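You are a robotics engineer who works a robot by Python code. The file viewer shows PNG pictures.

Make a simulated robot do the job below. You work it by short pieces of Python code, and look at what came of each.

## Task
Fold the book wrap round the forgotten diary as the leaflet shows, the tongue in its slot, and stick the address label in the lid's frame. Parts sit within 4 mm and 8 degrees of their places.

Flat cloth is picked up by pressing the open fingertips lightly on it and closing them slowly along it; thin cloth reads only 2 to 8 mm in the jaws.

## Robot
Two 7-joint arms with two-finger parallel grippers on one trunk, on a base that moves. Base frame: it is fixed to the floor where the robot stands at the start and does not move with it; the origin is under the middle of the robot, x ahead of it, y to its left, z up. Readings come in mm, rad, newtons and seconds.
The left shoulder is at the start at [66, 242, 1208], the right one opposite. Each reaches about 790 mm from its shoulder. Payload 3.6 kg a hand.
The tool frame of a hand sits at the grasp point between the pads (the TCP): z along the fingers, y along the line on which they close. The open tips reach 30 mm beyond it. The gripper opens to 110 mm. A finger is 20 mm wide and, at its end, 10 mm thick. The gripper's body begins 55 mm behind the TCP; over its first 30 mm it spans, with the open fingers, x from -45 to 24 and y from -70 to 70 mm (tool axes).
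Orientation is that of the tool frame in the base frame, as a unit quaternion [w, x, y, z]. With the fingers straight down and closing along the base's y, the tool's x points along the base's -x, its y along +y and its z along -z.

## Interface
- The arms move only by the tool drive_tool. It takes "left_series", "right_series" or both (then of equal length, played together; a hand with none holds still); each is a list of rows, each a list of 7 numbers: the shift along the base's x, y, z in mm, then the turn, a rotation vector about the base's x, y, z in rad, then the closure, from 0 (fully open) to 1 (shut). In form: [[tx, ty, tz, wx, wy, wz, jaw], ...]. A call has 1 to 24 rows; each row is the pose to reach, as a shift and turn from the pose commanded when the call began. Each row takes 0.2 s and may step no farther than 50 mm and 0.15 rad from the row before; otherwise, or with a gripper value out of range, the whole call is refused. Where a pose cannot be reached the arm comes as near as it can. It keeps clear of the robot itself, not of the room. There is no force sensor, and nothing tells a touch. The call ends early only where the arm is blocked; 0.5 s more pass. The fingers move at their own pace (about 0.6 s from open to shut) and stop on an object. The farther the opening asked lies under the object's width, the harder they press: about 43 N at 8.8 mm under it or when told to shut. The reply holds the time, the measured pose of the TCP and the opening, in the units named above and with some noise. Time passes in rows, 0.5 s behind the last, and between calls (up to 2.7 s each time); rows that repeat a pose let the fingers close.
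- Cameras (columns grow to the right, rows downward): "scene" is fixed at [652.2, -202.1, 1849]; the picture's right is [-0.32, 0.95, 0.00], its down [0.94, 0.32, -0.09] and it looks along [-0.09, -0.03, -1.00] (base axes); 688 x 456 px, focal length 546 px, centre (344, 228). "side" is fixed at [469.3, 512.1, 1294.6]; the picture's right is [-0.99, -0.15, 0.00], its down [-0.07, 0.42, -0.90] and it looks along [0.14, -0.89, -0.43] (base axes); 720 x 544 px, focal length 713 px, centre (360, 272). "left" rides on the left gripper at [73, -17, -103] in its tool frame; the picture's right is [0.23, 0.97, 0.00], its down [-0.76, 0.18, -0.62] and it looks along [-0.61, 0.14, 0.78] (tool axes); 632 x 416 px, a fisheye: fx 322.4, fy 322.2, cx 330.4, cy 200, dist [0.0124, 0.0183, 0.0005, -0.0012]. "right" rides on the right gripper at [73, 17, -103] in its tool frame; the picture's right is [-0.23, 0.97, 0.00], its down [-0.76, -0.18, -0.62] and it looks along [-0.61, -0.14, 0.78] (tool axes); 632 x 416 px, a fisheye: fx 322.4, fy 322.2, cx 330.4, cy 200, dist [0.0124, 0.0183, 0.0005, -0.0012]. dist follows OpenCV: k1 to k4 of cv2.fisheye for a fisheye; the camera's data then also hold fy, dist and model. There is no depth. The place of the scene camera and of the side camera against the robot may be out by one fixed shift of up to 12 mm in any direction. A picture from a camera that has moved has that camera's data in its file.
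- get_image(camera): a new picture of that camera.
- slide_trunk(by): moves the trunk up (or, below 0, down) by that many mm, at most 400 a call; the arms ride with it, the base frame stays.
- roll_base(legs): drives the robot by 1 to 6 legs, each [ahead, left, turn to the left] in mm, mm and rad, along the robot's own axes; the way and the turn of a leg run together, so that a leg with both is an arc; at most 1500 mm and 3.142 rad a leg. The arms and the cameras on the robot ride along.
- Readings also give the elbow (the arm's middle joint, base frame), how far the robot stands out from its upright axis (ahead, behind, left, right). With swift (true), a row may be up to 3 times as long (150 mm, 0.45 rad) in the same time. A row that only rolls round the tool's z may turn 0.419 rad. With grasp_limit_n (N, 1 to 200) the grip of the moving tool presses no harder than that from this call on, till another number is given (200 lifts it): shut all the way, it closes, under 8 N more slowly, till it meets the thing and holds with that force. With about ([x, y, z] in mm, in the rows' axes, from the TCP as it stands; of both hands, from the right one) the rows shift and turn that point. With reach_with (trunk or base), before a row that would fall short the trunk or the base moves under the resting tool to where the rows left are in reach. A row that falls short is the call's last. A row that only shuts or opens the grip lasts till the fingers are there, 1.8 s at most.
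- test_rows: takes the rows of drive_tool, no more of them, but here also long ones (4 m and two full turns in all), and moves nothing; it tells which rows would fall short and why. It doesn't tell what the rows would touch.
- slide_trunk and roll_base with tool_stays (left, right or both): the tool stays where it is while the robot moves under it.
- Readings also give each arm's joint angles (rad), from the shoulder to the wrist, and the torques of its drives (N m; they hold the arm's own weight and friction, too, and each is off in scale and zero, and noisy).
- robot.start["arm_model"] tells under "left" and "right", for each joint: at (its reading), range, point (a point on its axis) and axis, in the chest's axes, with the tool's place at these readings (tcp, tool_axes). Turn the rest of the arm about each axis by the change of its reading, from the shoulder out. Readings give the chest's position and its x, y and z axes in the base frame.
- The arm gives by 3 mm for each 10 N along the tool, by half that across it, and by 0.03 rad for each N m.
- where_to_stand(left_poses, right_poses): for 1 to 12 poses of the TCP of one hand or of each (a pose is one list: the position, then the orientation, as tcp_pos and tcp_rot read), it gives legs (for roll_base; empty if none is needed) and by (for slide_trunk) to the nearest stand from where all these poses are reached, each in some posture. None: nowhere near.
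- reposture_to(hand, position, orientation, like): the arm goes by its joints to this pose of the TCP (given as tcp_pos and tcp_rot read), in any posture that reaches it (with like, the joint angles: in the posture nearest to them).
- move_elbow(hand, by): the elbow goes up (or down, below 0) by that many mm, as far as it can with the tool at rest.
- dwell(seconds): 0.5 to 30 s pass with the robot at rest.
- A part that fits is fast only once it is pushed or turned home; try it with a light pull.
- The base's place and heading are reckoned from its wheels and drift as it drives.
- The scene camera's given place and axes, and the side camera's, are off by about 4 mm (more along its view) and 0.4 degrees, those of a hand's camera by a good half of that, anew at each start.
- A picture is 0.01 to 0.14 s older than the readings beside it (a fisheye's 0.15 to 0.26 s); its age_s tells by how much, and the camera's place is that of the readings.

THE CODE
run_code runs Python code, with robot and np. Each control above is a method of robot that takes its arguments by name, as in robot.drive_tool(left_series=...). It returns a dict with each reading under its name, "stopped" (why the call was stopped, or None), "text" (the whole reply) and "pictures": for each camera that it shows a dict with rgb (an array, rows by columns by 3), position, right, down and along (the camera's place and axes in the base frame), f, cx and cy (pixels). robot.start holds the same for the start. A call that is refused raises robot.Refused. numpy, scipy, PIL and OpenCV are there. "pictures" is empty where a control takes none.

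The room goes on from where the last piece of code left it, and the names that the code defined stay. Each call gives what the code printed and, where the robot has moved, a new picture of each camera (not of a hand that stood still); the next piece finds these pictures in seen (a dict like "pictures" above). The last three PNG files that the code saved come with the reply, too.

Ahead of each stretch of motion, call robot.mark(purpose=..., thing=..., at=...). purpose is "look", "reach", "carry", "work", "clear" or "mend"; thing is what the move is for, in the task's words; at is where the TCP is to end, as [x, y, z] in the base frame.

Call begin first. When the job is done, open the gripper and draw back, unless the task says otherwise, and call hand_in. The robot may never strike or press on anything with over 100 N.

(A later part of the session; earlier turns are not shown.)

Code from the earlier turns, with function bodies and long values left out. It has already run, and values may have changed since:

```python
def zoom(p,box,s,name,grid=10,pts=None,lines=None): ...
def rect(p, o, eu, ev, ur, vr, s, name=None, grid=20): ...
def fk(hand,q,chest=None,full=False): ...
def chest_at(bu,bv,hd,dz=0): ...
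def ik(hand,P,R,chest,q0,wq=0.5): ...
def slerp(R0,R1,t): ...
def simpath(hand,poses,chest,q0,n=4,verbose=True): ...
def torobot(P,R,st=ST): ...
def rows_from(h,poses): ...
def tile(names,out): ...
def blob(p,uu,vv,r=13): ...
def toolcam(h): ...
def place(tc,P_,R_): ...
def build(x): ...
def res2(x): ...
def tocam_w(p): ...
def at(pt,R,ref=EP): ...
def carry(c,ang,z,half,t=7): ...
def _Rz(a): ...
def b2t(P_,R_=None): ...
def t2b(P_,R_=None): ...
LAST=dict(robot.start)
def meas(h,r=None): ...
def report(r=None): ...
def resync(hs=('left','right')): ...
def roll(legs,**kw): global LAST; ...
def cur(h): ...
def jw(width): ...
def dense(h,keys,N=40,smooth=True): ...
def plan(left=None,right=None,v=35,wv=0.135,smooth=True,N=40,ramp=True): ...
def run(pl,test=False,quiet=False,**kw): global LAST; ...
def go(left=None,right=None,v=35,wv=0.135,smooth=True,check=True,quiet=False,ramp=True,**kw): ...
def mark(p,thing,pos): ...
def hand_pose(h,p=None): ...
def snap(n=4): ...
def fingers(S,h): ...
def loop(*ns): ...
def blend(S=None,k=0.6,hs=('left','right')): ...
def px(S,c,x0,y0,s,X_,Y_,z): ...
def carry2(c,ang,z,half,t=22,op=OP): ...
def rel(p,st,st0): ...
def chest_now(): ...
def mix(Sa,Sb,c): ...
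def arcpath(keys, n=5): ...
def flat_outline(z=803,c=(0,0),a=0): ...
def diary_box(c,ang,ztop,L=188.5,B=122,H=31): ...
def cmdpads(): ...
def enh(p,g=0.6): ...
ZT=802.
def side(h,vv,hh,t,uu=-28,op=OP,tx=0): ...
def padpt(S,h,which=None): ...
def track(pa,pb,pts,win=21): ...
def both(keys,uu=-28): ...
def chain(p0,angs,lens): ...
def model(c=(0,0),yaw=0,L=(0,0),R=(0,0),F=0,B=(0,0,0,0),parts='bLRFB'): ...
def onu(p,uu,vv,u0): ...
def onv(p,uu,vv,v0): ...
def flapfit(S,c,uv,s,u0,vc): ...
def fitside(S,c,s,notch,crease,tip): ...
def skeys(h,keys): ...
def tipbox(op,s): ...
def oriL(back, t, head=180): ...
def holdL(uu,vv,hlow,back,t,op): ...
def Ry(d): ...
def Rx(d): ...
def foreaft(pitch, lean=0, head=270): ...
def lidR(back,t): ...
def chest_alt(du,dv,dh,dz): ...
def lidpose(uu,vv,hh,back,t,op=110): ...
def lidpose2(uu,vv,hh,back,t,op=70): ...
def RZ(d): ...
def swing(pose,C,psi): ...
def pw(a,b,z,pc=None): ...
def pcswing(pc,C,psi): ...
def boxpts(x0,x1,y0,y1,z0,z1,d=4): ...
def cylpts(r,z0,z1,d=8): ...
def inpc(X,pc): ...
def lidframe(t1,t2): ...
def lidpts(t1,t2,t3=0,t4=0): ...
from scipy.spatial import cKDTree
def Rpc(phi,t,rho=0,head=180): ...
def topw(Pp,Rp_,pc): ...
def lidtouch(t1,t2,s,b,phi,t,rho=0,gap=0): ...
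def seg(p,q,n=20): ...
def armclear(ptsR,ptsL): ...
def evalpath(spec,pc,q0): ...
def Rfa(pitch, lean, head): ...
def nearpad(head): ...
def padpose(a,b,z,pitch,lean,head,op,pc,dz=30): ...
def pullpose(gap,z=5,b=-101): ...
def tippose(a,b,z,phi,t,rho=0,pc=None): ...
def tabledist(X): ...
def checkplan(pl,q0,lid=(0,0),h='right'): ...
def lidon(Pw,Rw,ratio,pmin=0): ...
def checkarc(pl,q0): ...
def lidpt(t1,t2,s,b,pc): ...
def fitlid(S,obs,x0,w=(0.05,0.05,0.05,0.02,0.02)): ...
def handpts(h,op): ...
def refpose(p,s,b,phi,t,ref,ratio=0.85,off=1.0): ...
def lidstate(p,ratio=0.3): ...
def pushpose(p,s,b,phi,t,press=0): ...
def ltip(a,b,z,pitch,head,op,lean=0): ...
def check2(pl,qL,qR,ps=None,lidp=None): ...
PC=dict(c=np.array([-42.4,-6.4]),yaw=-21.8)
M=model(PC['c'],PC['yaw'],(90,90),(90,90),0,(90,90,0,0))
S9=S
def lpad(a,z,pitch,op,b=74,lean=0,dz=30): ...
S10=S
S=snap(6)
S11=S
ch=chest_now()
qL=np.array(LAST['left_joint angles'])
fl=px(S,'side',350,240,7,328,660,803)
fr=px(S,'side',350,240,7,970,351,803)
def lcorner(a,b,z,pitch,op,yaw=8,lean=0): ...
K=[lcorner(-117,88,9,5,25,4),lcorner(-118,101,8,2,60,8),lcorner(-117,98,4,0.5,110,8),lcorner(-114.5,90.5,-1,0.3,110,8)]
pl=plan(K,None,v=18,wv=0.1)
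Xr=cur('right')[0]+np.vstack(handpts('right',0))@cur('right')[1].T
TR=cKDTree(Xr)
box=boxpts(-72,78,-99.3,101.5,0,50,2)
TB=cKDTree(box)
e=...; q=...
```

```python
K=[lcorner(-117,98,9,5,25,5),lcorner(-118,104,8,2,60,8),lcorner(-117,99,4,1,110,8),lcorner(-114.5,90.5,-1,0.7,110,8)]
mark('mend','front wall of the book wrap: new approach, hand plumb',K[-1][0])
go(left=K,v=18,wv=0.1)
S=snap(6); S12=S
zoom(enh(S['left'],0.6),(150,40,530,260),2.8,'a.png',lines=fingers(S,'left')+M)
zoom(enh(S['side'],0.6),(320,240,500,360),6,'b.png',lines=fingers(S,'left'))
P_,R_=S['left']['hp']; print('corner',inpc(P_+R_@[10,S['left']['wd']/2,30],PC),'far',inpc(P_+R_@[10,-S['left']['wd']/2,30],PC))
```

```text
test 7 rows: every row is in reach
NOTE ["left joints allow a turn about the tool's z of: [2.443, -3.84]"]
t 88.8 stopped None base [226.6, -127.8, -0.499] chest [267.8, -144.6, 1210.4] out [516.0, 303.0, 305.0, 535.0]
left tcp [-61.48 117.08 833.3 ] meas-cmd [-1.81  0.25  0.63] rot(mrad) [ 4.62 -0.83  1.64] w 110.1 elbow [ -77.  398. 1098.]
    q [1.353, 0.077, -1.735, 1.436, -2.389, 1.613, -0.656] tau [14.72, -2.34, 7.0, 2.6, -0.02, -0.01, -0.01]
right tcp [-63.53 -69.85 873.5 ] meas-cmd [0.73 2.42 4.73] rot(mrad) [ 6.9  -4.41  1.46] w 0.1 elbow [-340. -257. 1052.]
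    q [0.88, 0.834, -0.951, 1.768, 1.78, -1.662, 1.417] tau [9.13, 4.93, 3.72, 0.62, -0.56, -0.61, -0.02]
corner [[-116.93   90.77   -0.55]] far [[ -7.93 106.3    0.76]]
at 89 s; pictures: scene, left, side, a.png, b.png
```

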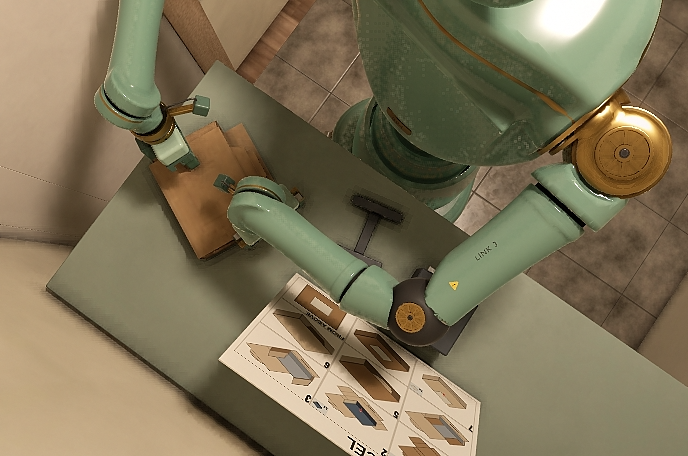

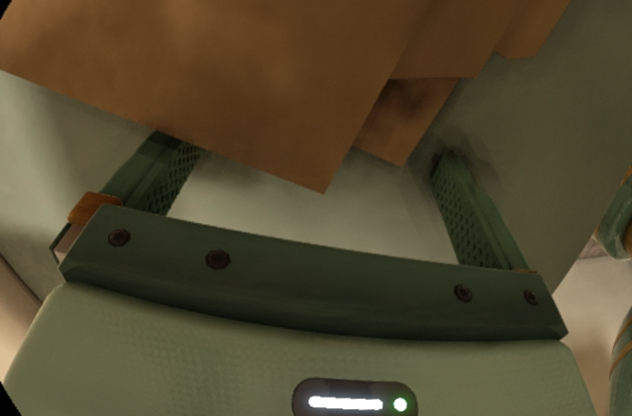

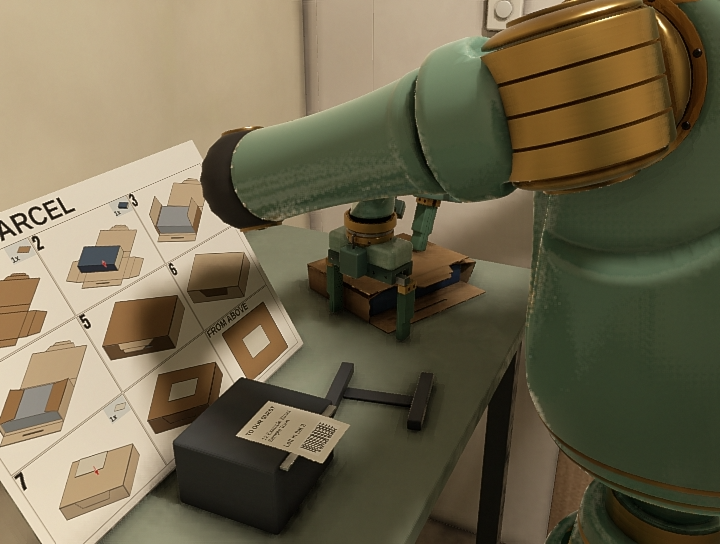

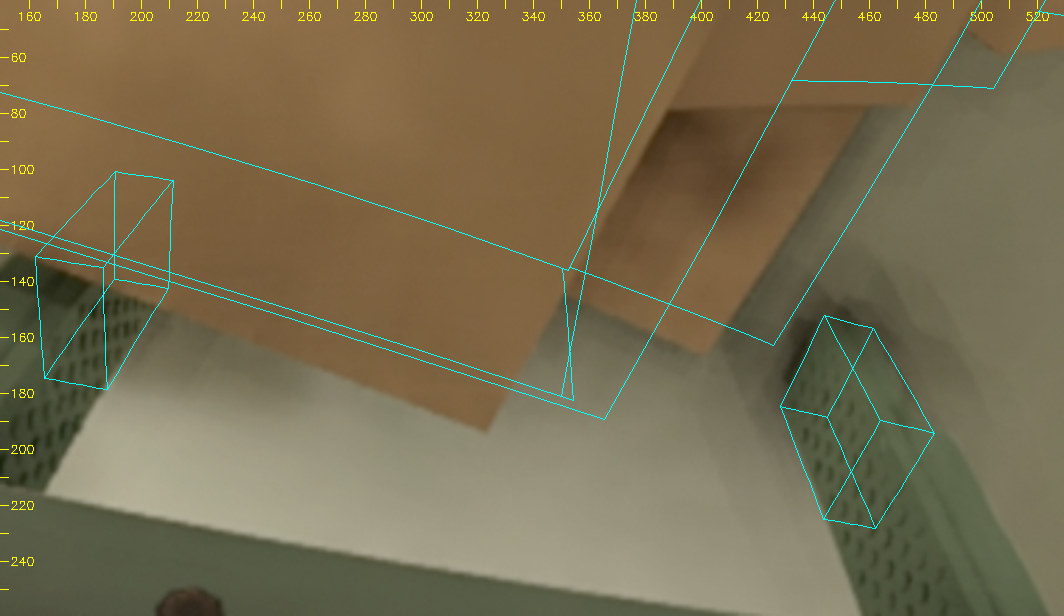

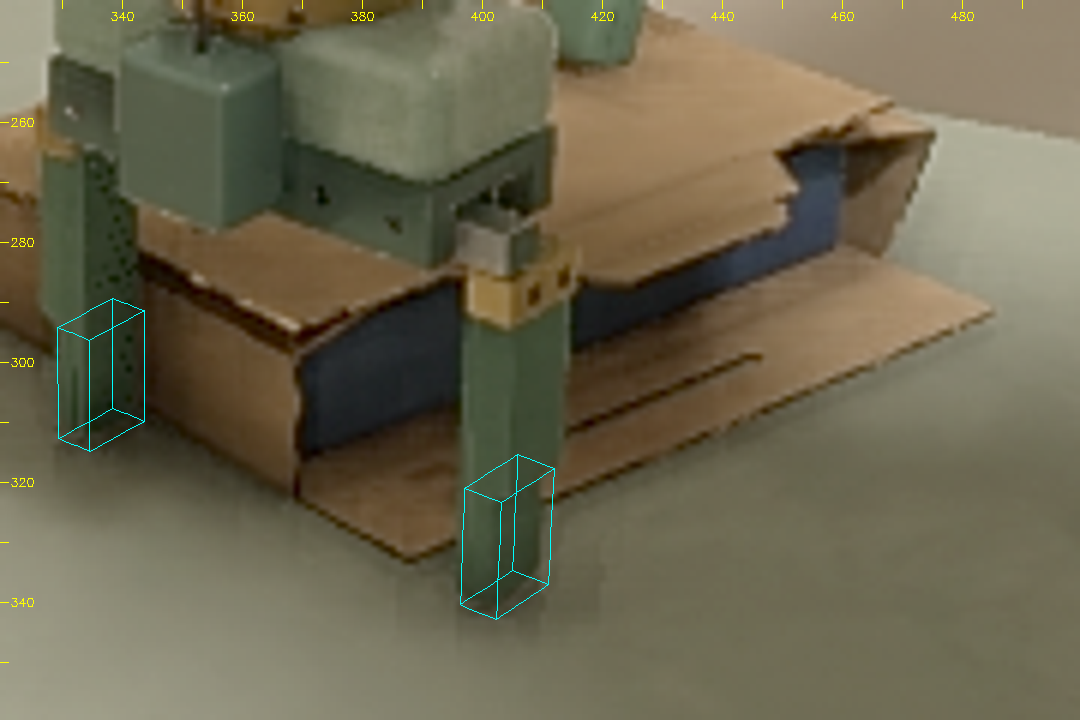

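```python
fl=px(S,'side',320,240,6,410,561,803); fr=px(S,'side',320,240,6,996,311,803); print('side',inpc(fl,PC),inpc(fr,PC))
d=fl-fr; yaw=np.degrees(np.arctan2(-d[0],d[1])); print(yaw,np.linalg.norm(d))
E=[px(S,'left',150,40,2.8,X_,Y_,802) for X_,Y_ in ((707,355),(790,228),(866,106))]; print('left cam edge',inpc(np.array(E),PC))
d=E[0]-E[2]; print(np.degrees(np.arctan2(-d[0],d[1])))
Ld=[px(S,'left',150,40,2.8,X_,Y_,847) for X_,Y_ in ((488,432),(20,256),(665,110))]; print('lid',inpc(np.array(Ld),PC))
pcn=dict(c=((fl+fr)/2+RZ(yaw)@[111.3,0,0])[:2],yaw=yaw); print(pcn)
M=model(pcn['c'],pcn['yaw'],(90,90),(64,107),0,(87,91,0,0))
zoom(enh(S['scene'],0.7),(130,100,300,280),5.5,'c.png',lines=M)
zoom(enh(S['side'],0.6),(290,230,500,360),5,'b.png',lines=M+diary_box(pw(1.5,-2.6,0,pcn)[:2],yaw+90,835))
zoom(enh(S['right'],0.7),(0,0,632,300),1.7,'a.png',grid=20,lines=M)
```

```text
side [[-98.94 105.57   0.  ]] [[-110.54  -93.47    0.  ]]
-25.13390600685079 199.38194252973963
left cam edge [[-101.9   106.32   -1.  ]
 [-103.03   79.15   -1.  ]
 [-103.8    55.63   -1.  ]]
-23.936923282714556
lid [[-61.61 103.27  44.  ]
 [ -2.05  99.11  44.  ]
 [-63.62  59.56  44.  ]]
{'c': array([-36.64,  -9.16]), 'yaw': np.float64(-25.13390600685079)}
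at 89 s; pictures: c.png, b.png, a.png
```

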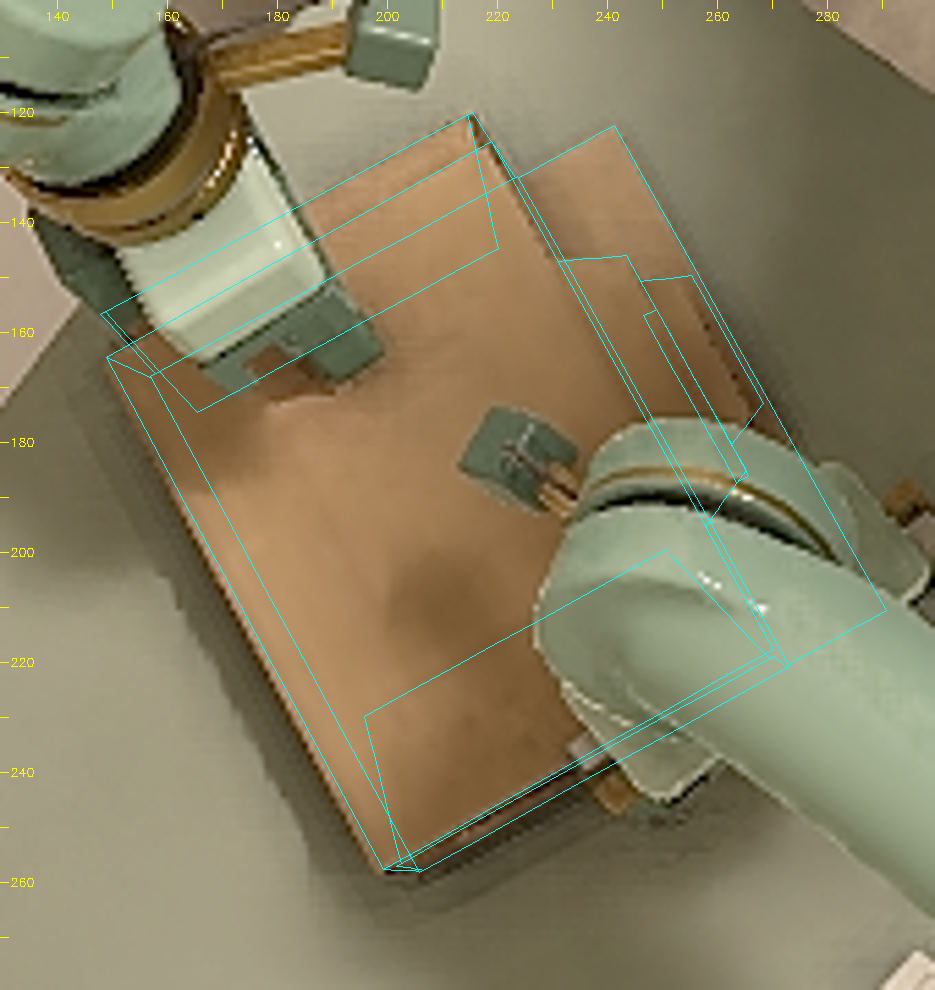

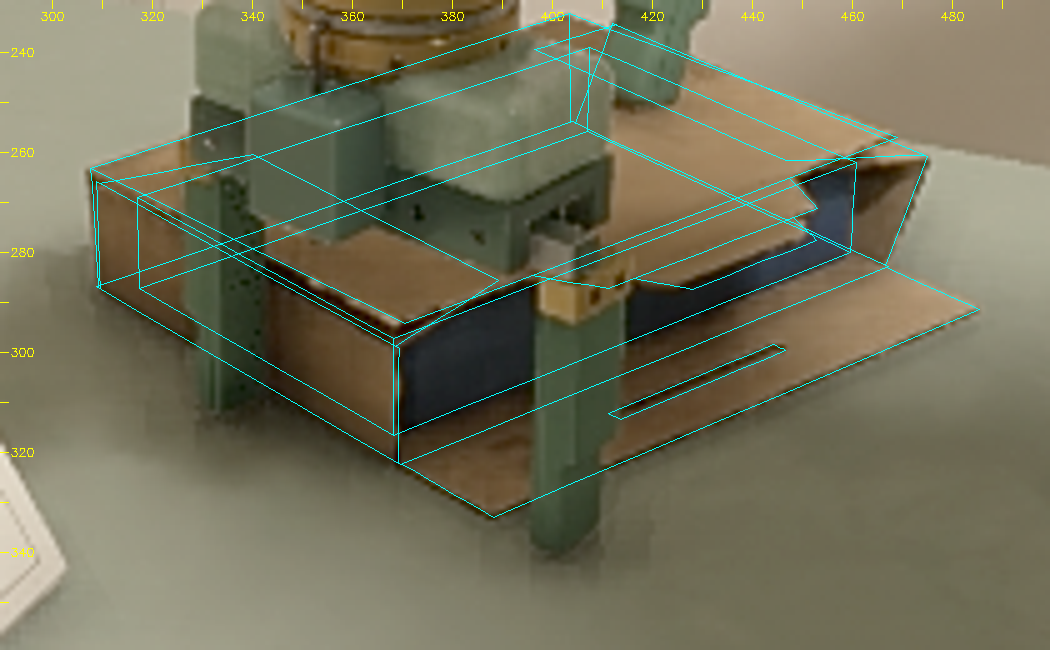

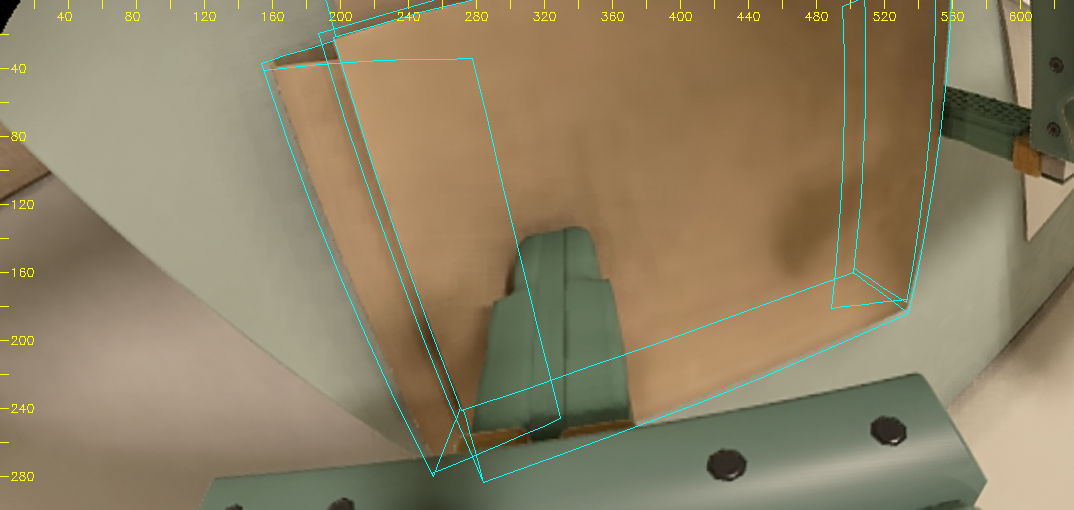

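```python
PC=dict(c=np.array([-36.6,-9.2]),yaw=-25.0)
P_,R_=cur('left'); print(inpc(P_+R_@[10,55,30],PC))
Pr,Rr_=cur('right'); Rh=(Pr-[0,0,2.5],Rr_,1.0)
K=[lcorner(-117,90.5,-2.5,0.7,110,8),lcorner(-114.5,90.5,-7.8,0.7,110,8),lcorner(-109.5,90.5,-7.8,0.7,110,8)]
mark('work','front wall of the book wrap',K[-1][0])
go(left=K,right=[Rh,Rh,Rh],v=[8,4,3],wv=0.05,smooth=False)
S=snap(6); S13=S
M=model(PC['c'],PC['yaw'],(90,90),(68,104),0,(87,91,0,0))
zoom(enh(S['left'],0.6),(360,60,520,240),6,'a.png',lines=fingers(S,'left'))
zoom(mix(S12,S13,'side'),(290,230,500,360),5,'b.png')
P_,R_=S['left']['hp']; print('corner',inpc(P_+R_@[10,S['left']['wd']/2,30],PC),'far',inpc(P_+R_@[10,-S['left']['wd']/2,30],PC))
```

```text
[[-125.81   84.05   -1.  ]]
test 6 rows: every row is in reach
NOTE ["left joints allow a turn about the tool's z of: [2.443, -4.014]", "right joints allow a turn about the tool's z of: [1.571, -4.363]"]
t 90.4 stopped None base [226.6, -127.8, -0.499] chest [266.5, -144.7, 1210.5] out [516.0, 303.0, 303.0, 534.0]
left tcp [-44.89 115.33 829.6 ] meas-cmd [-2.46  2.64  3.73] rot(mrad) [9.22 8.83 0.19] w 110.2 elbow [ -75.  388. 1098.]
    q [1.358, 0.054, -1.735, 1.342, -2.34, 1.587, -0.778] tau [12.01, -3.01, 5.46, 0.19, -0.66, -0.98, 0.02]
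right tcp [-62.67 -69.91 872.7 ] meas-cmd [1.58 2.36 6.43] rot(mrad) [ 2.86 -6.19  1.01] w 0.1 elbow [-342. -256. 1054.]
    q [0.876, 0.834, -0.951, 1.765, 1.773, -1.655, 1.408] tau [8.9, 5.11, 3.09, 0.91, -0.23, -0.71, 0.1]
corner [[-113.14   91.29   -3.48]] far [[ -4.02 106.69  -3.44]]
at 90 s; pictures: scene, left, side, a.png, b.png
```

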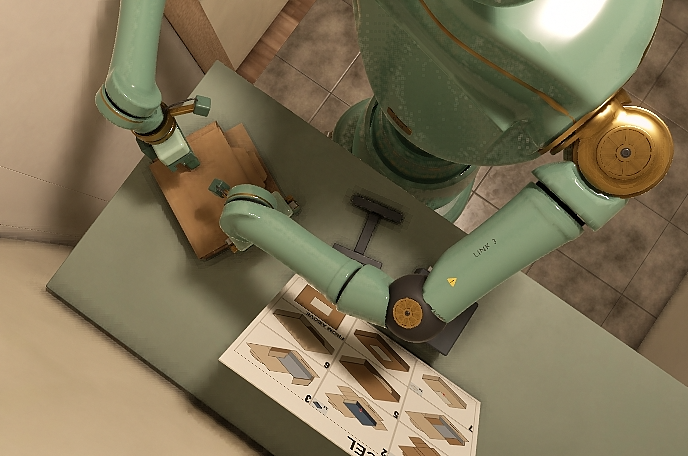

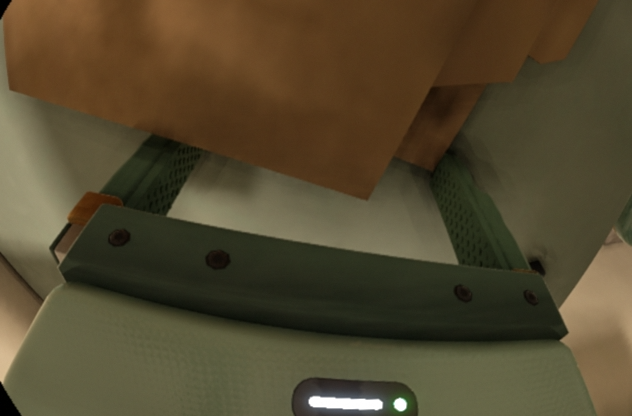

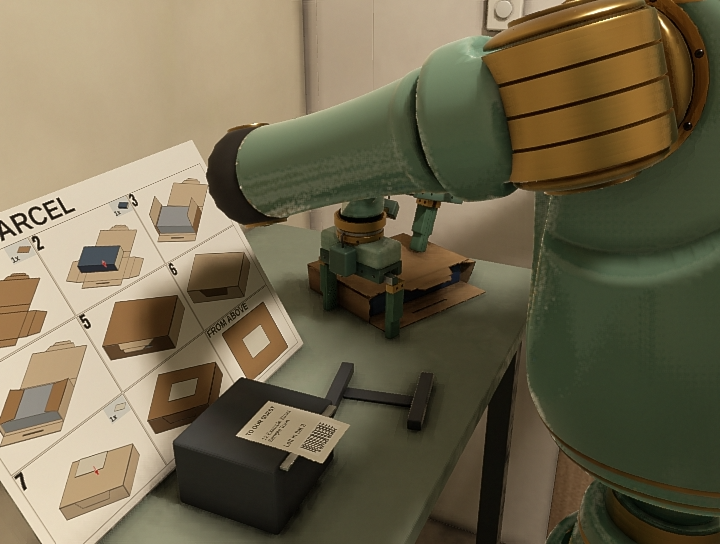

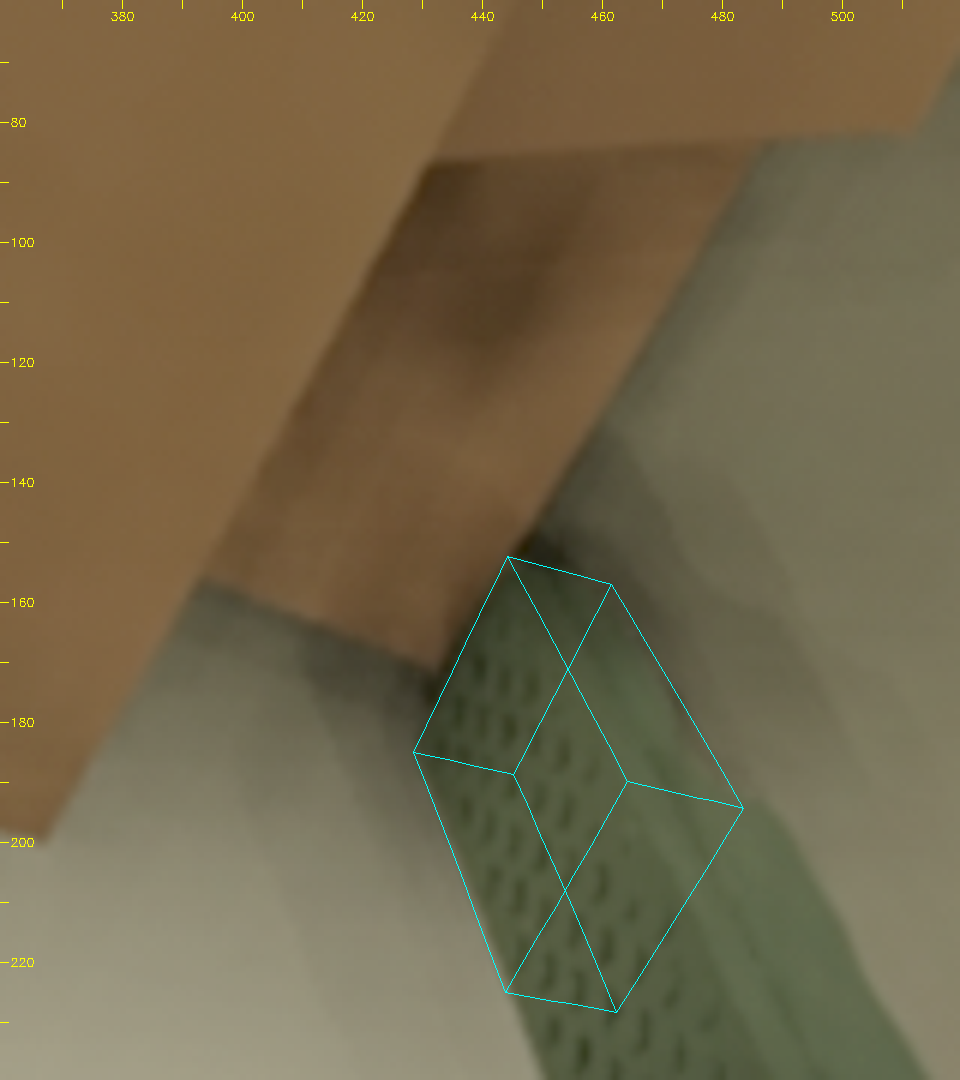

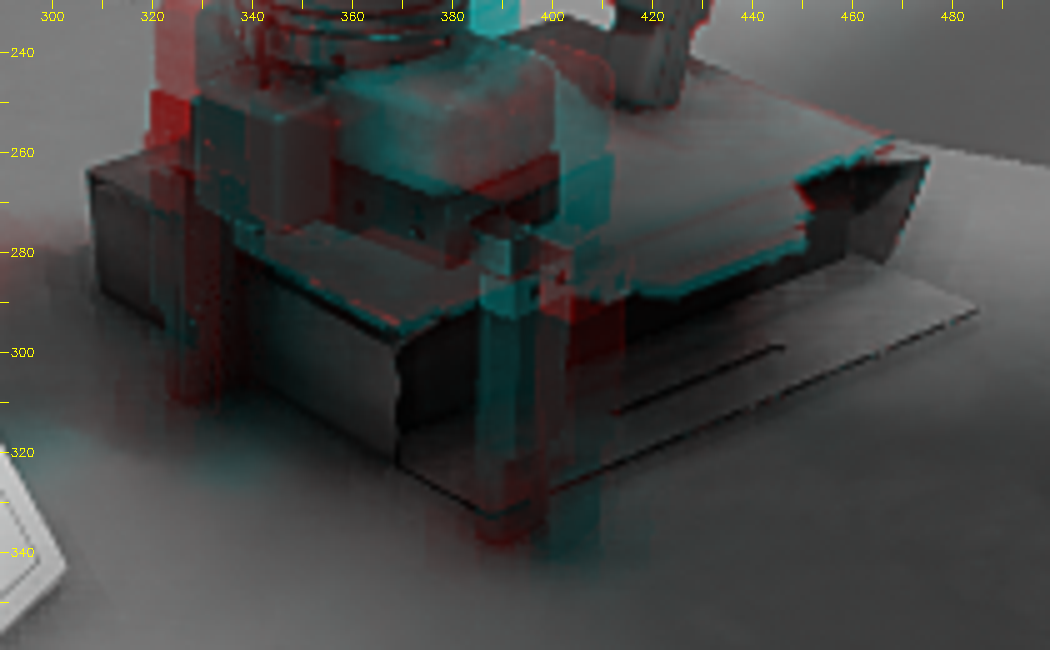

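```python
K=[lcorner(a,90.5,z,0.7,110,8) for a,z in ((-107.5,-7.8),(-106.7,-5),(-105.8,-2.5),(-105.2,0.3),(-104.9,3.5),(-104.6,7.5))]
go(left=K,v=3.1,wv=0.05,smooth=False,ramp=False)
S=snap(6); S14=S
zoom(enh(S['left'],0.6),(360,60,520,240),6,'a.png',lines=fingers(S,'left'))
zoom(enh(S['side'],0.6),(290,230,500,360),5,'b.png',lines=M)
P_,R_=S['left']['hp']; print('corner',inpc(P_+R_@[10,S['left']['wd']/2,30],PC),'far',inpc(P_+R_@[10,-S['left']['wd']/2,30],PC))
```

```text
test 6 rows: every row is in reach
NOTE ["left joints allow a turn about the tool's z of: [2.269, -4.014]"]
t 92.1 stopped None base [226.6, -127.9, -0.499] chest [266.8, -145.0, 1210.4] out [523.0, 303.0, 302.0, 535.0]
left tcp [-38.54 111.16 841.3 ] meas-cmd [-0.56  0.55  0.13] rot(mrad) [ 6.33 -2.46  1.95] w 110.1 elbow [ -71.  387. 1107.]
    q [1.382, 0.052, -1.73, 1.347, -2.337, 1.599, -0.777] tau [13.95, -2.83, 7.43, 1.29, 0.01, -0.05, 0.01]
right tcp [-64.15 -72.33 872.  ] meas-cmd [ 0.11 -0.06  5.73] rot(mrad) [ 3.23 -3.57 -3.06] w 0.1 elbow [-342. -256. 1054.]
    q [0.876, 0.834, -0.951, 1.766, 1.772, -1.656, 1.412] tau [10.32, 3.89, 3.84, 0.93, 0.13, -0.38, -0.08]
corner [[-105.13   89.89    7.79]] far [[  3.85 105.46   9.22]]
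at 92 s; pictures: scene, left, side, a.png, b.png
```

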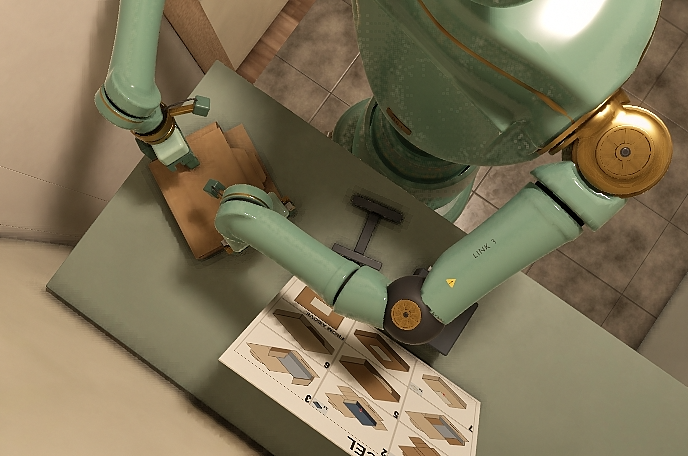

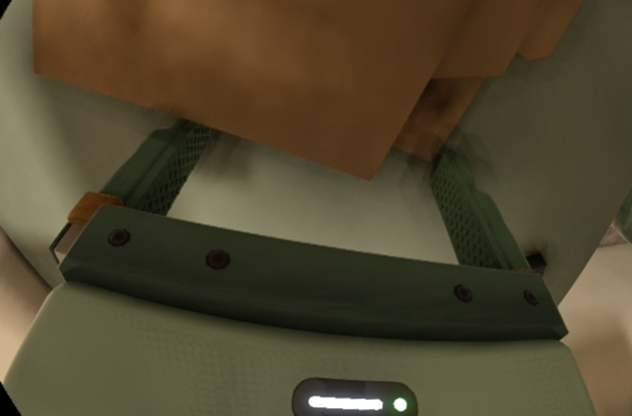

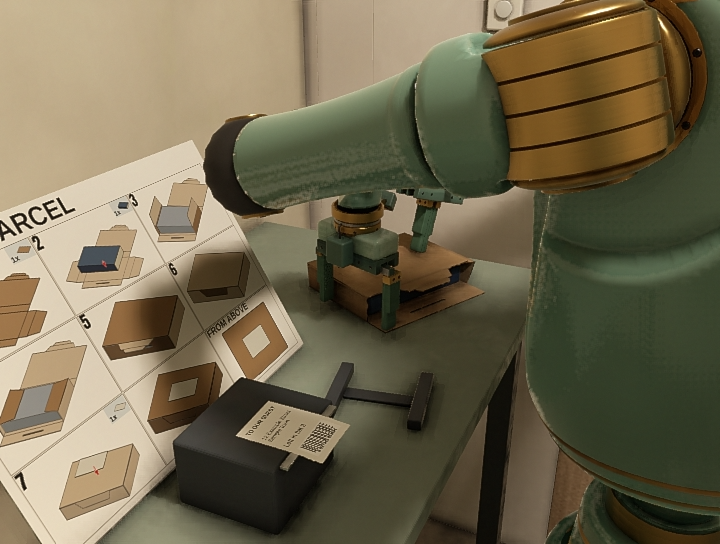

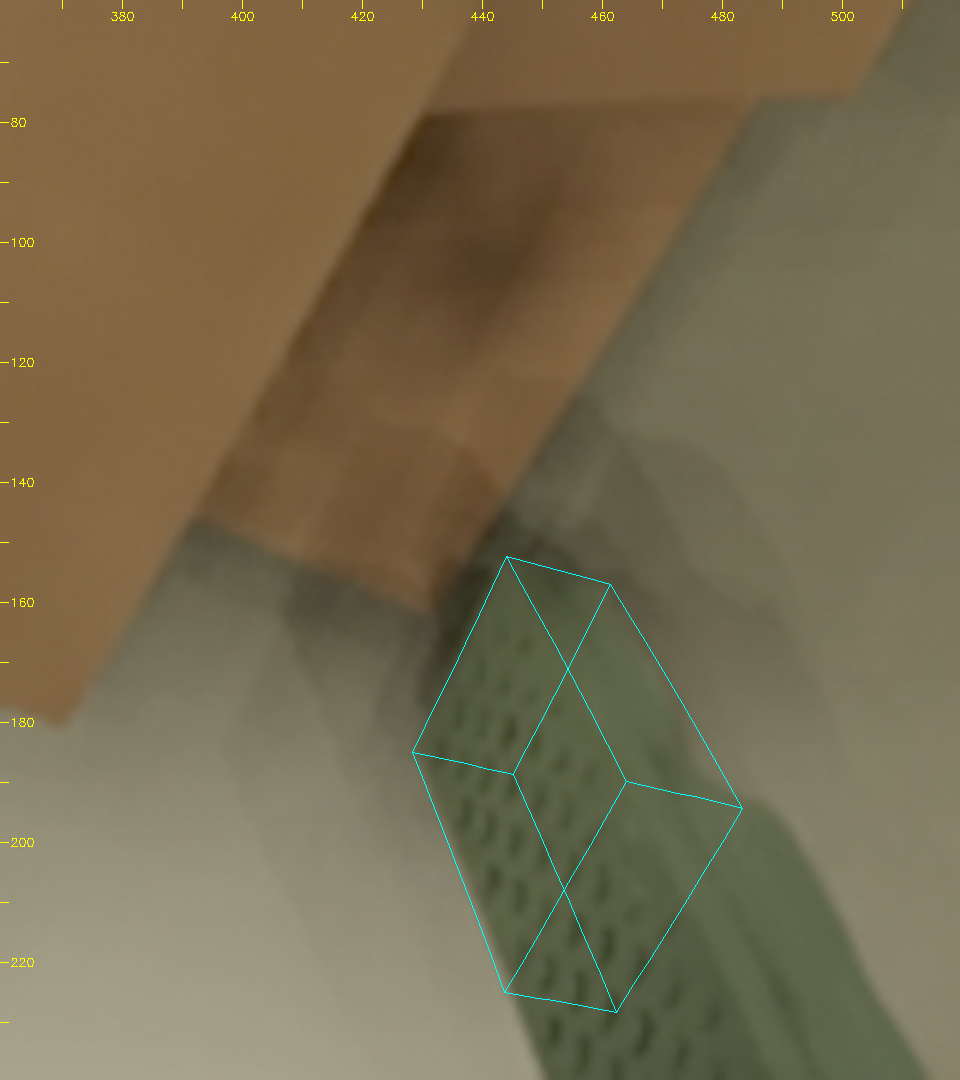

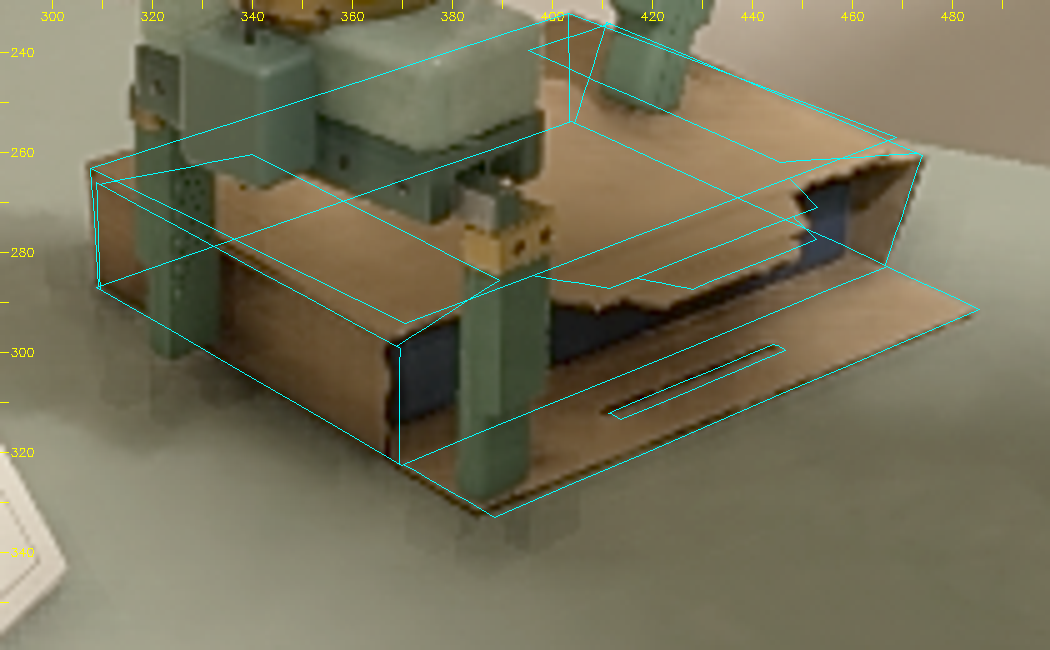

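```python
S=snap(10); S14=S
zoom(enh(S['side'],0.6),(290,230,500,360),5,'b.png')
zoom(enh(S['scene'],0.7),(130,100,310,280),5.5,'c.png',lines=M+[[(-254,-167.5,ZT),(-254,300,ZT)]])
im=rect(enh(S['scene'],0.75),np.array([0,0,ZT]),np.array([1.,0,0]),np.array([0,1.,0]),(-420,140),(-260,420),1.6,'a.png',grid=40)
```

```text
at 92 s; pictures: b.png, c.png, a.png
```

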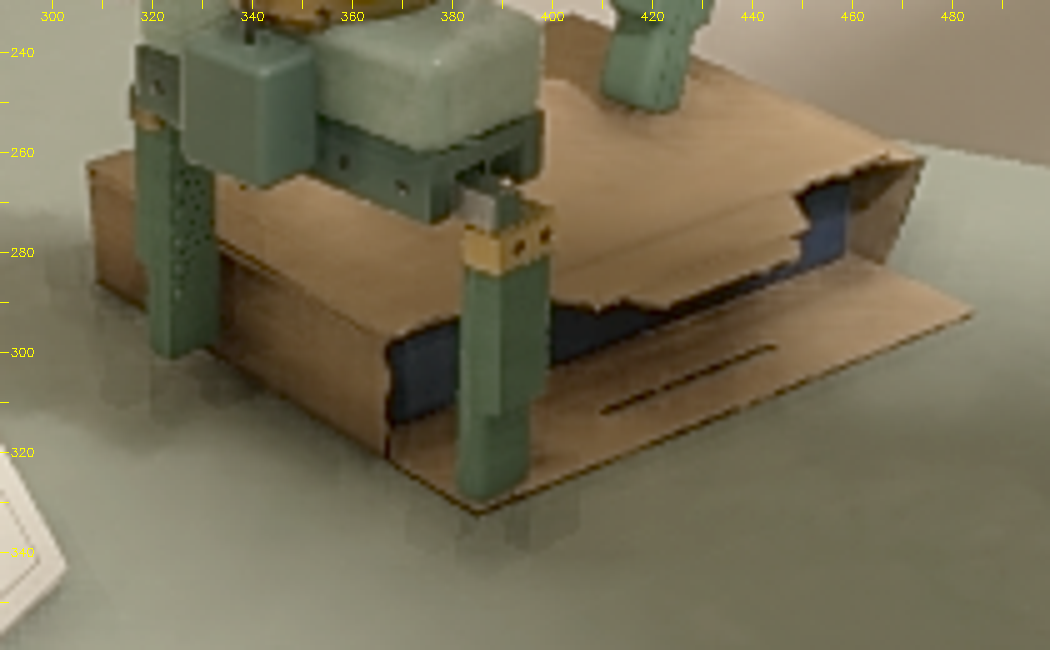

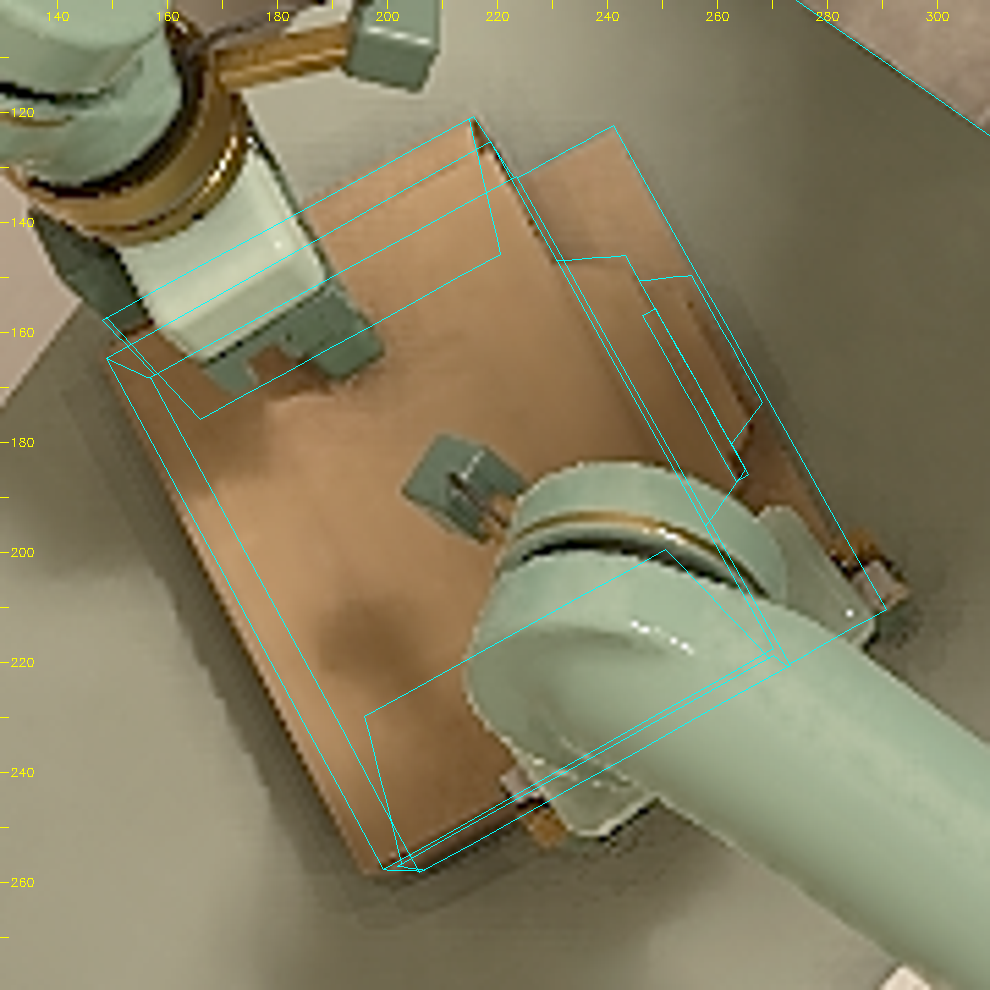

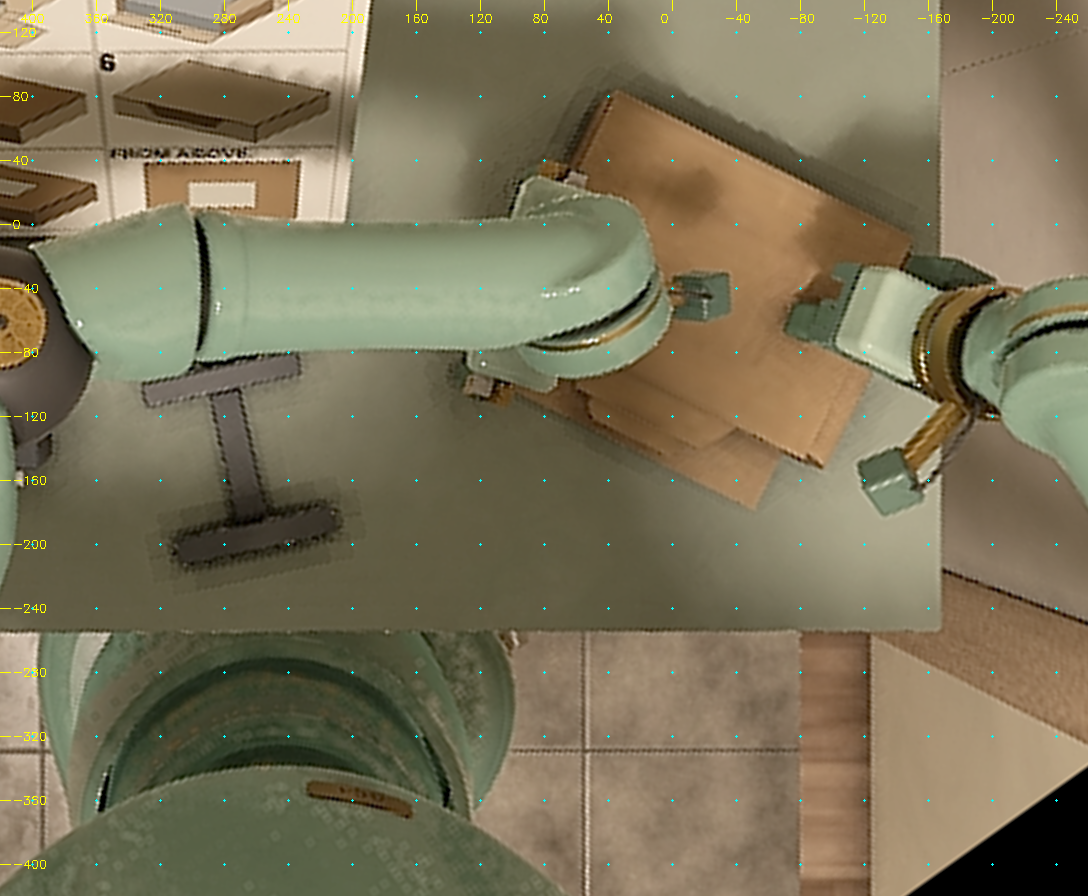

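```python
fl=px(S,'side',290,230,5,478,512,803); fr=px(S,'side',290,230,5,973,314,803)
d=fl-fr; yaw=np.degrees(np.arctan2(-d[0],d[1])); PC=dict(c=((fl+fr)/2+RZ(yaw)@[111.3,0,0])[:2],yaw=float(yaw)); print(PC,pw(-111.3,-99.3,0))
ch=chest_now(); qL=np.array(LAST['left_joint angles']); qR=np.array(LAST['right_joint angles'])
def lfar(a,b,z,pitch,lean,op,yaw=0,pc=None):
    R_=RZ(yaw)@Rfa(pitch,lean,270); return (*topw(np.array([a,b,z])-R_@[-10,-op/2,30],R_,pc or PC),jw(op))
def leafclear(X,r=0):
    h=np.clip(((X[:,0]+6)*0.58+(X[:,2]-802))/(1+.58**2),0,260); Q=np.stack([-6+.58*h,np.clip(X[:,1],206,630),802+h],1); return np.linalg.norm(X-Q,axis=1).min()-r
P_,R_=cur('left'); print('far corner now',inpc(P_+R_@[-10,-55,30],PC))
KL=[lfar(-8,128,40,7,14,110,6),lfar(-28,98,56,12,30,102,2),lfar(-35,81,44,14,40,95),lfar(-35,80,31,14,40,95)]
pl=plan(KL,None,v=22,wv=0.13)
Xr=cur('right')[0]+np.vstack(handpts('right',0))@cur('right')[1].T; TR=cKDTree(Xr)
box=boxpts(-76,76,-99.3,101.5,0,39,2); TB=cKDTree(np.vstack([box,lidpts(90,90)])); q=qL
for P_,R_,j in pl['left']:
    F,B=handpts('left',110*(1-j)); q,e=ik('left',P_,R_,ch,q); A=fk('left',q,ch,True)[2]
    print('op %.0f'%(110*(1-j)),'f-box %.1f'%TB.query(inpc(P_+F@R_.T,PC))[0].min(),'b-box %.0f'%TB.query(inpc(P_+B@R_.T,PC))[0].min(),'R %.0f'%TR.query(P_+B@R_.T)[0].min(),'leaf %.0f %.0f'%(leafclear(P_+B@R_.T),leafclear(seg(A[3],A[5]),52)),'zmin %.0f'%(P_+B@R_.T)[:,2].min(),e.round(1),q.round(2),A[3].round(0))
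run(pl,test=True)
```

```text
{'c': array([-35.25, -10.45]), 'yaw': -26.736749354995904} [-179.32  -49.06  803.  ]
far corner now [[ -4.04 126.11   8.84]]
op 110 f-box 7.3 b-box 61 R 49 leaf 65 110 zmin 898 0.0 [ 1.37  0.11 -1.7   1.42 -2.34  1.55 -0.77] [ -70.  408. 1105.]
op 110 f-box 9.2 b-box 75 R 71 leaf 56 110 zmin 902 0.0 [ 1.35  0.22 -1.65  1.56 -2.36  1.47 -0.76] [ -67.  441. 1101.]
op 109 f-box 9.7 b-box 84 R 89 leaf 52 108 zmin 901 0.0 [ 1.32  0.3  -1.6   1.65 -2.36  1.38 -0.76] [ -70.  467. 1093.]
op 106 f-box 14.3 b-box 89 R 102 leaf 55 110 zmin 898 0.0 [ 1.27  0.36 -1.55  1.71 -2.34  1.28 -0.78] [ -75.  486. 1082.]
op 103 f-box 15.6 b-box 89 R 115 leaf 60 112 zmin 892 0.0 [ 1.21  0.4  -1.51  1.77 -2.32  1.18 -0.81] [ -83.  502. 1069.]
op 99 f-box 13.1 b-box 81 R 125 leaf 58 103 zmin 878 0.0 [ 1.14  0.43 -1.47  1.76 -2.24  1.06 -0.9 ] [ -93.  513. 1053.]
op 95 f-box 2.2 b-box 66 R 130 leaf 50 86 zmin 857 0.0 [ 1.06  0.44 -1.44  1.72 -2.13  0.95 -1.03] [-105.  519. 1037.]
op 95 f-box 0.6 b-box 58 R 127 leaf 46 81 zmin 847 0.0 [ 1.05  0.44 -1.44  1.69 -2.13  0.93 -1.05] [-107.  517. 1032.]
test 8 rows: every row is in reach
at 92 s; pictures: scene, side
```

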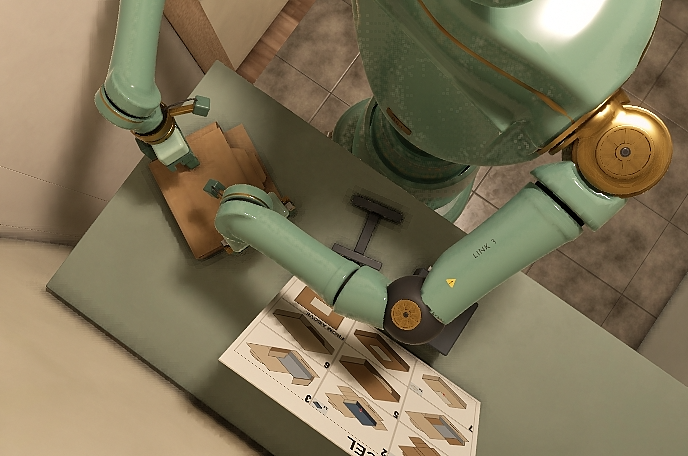

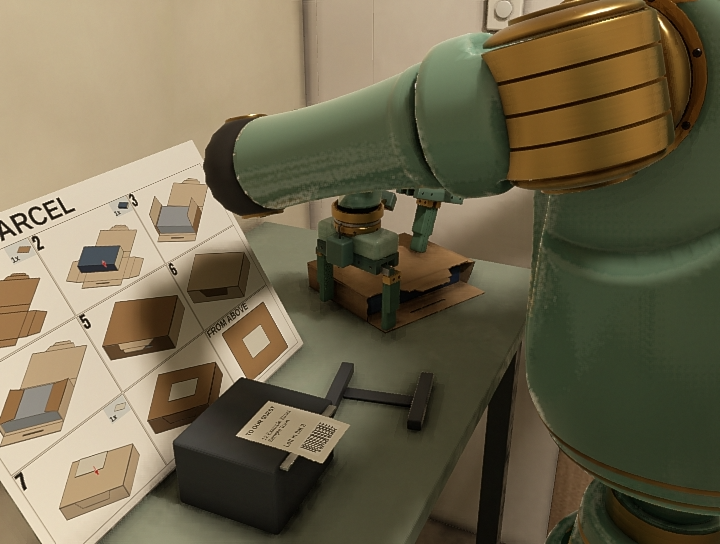

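```python
KL=[lfar(-6,129,40,6,12,110,6),lfar(-24,100,55,10,26,110,2),lfar(-30,81,44,12,35,110),lfar(-30,80,31,12,35,110)]
mark('reach','lid of the book wrap: left fingertip takes over holding it',KL[-1][0])
go(left=KL,v=[22,24,22,8],wv=0.13)
S=snap(6); S15=S
M=model(PC['c'],PC['yaw'],(90,90),(70,104),0,(89,91.5,0,0))
zoom(enh(S['side'],0.6),(260,200,500,370),4.4,'b.png',lines=M)
P_,R_=S['left']['hp']; print('far corner',inpc(P_+R_@[-10,-55,30],PC))
```

```text
test 8 rows: every row is in reach
NOTE ["left joints allow a turn about the tool's z of: [4.014, -4.538]"]
t 93.9 stopped None base [226.6, -127.8, -0.499] chest [266.9, -144.3, 1210.6] out [515.0, 303.0, 402.0, 534.0]
left tcp [-77.61 111.34 857.4 ] meas-cmd [-1.95  1.76  5.19] rot(mrad) [ -6.14 -16.79   5.62] w 110.1 elbow [-100.  510. 1042.]
    q [1.091, 0.415, -1.468, 1.738, -2.262, 1.038, -0.925] tau [9.28, -0.81, 3.77, 1.64, 0.29, 0.42, 0.23]
right tcp [-64.39 -72.19 872.  ] meas-cmd [-0.14  0.07  5.73] rot(mrad) [ 0.79 -8.06  0.63] w 0.1 elbow [-342. -253. 1053.]
    q [0.874, 0.833, -0.951, 1.761, 1.77, -1.655, 1.407] tau [9.52, 3.34, 3.81, 1.56, 0.67, -0.06, 0.04]
far corner [[-31.63  81.3   36.66]]
at 94 s; pictures: scene, left, side, b.png
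```

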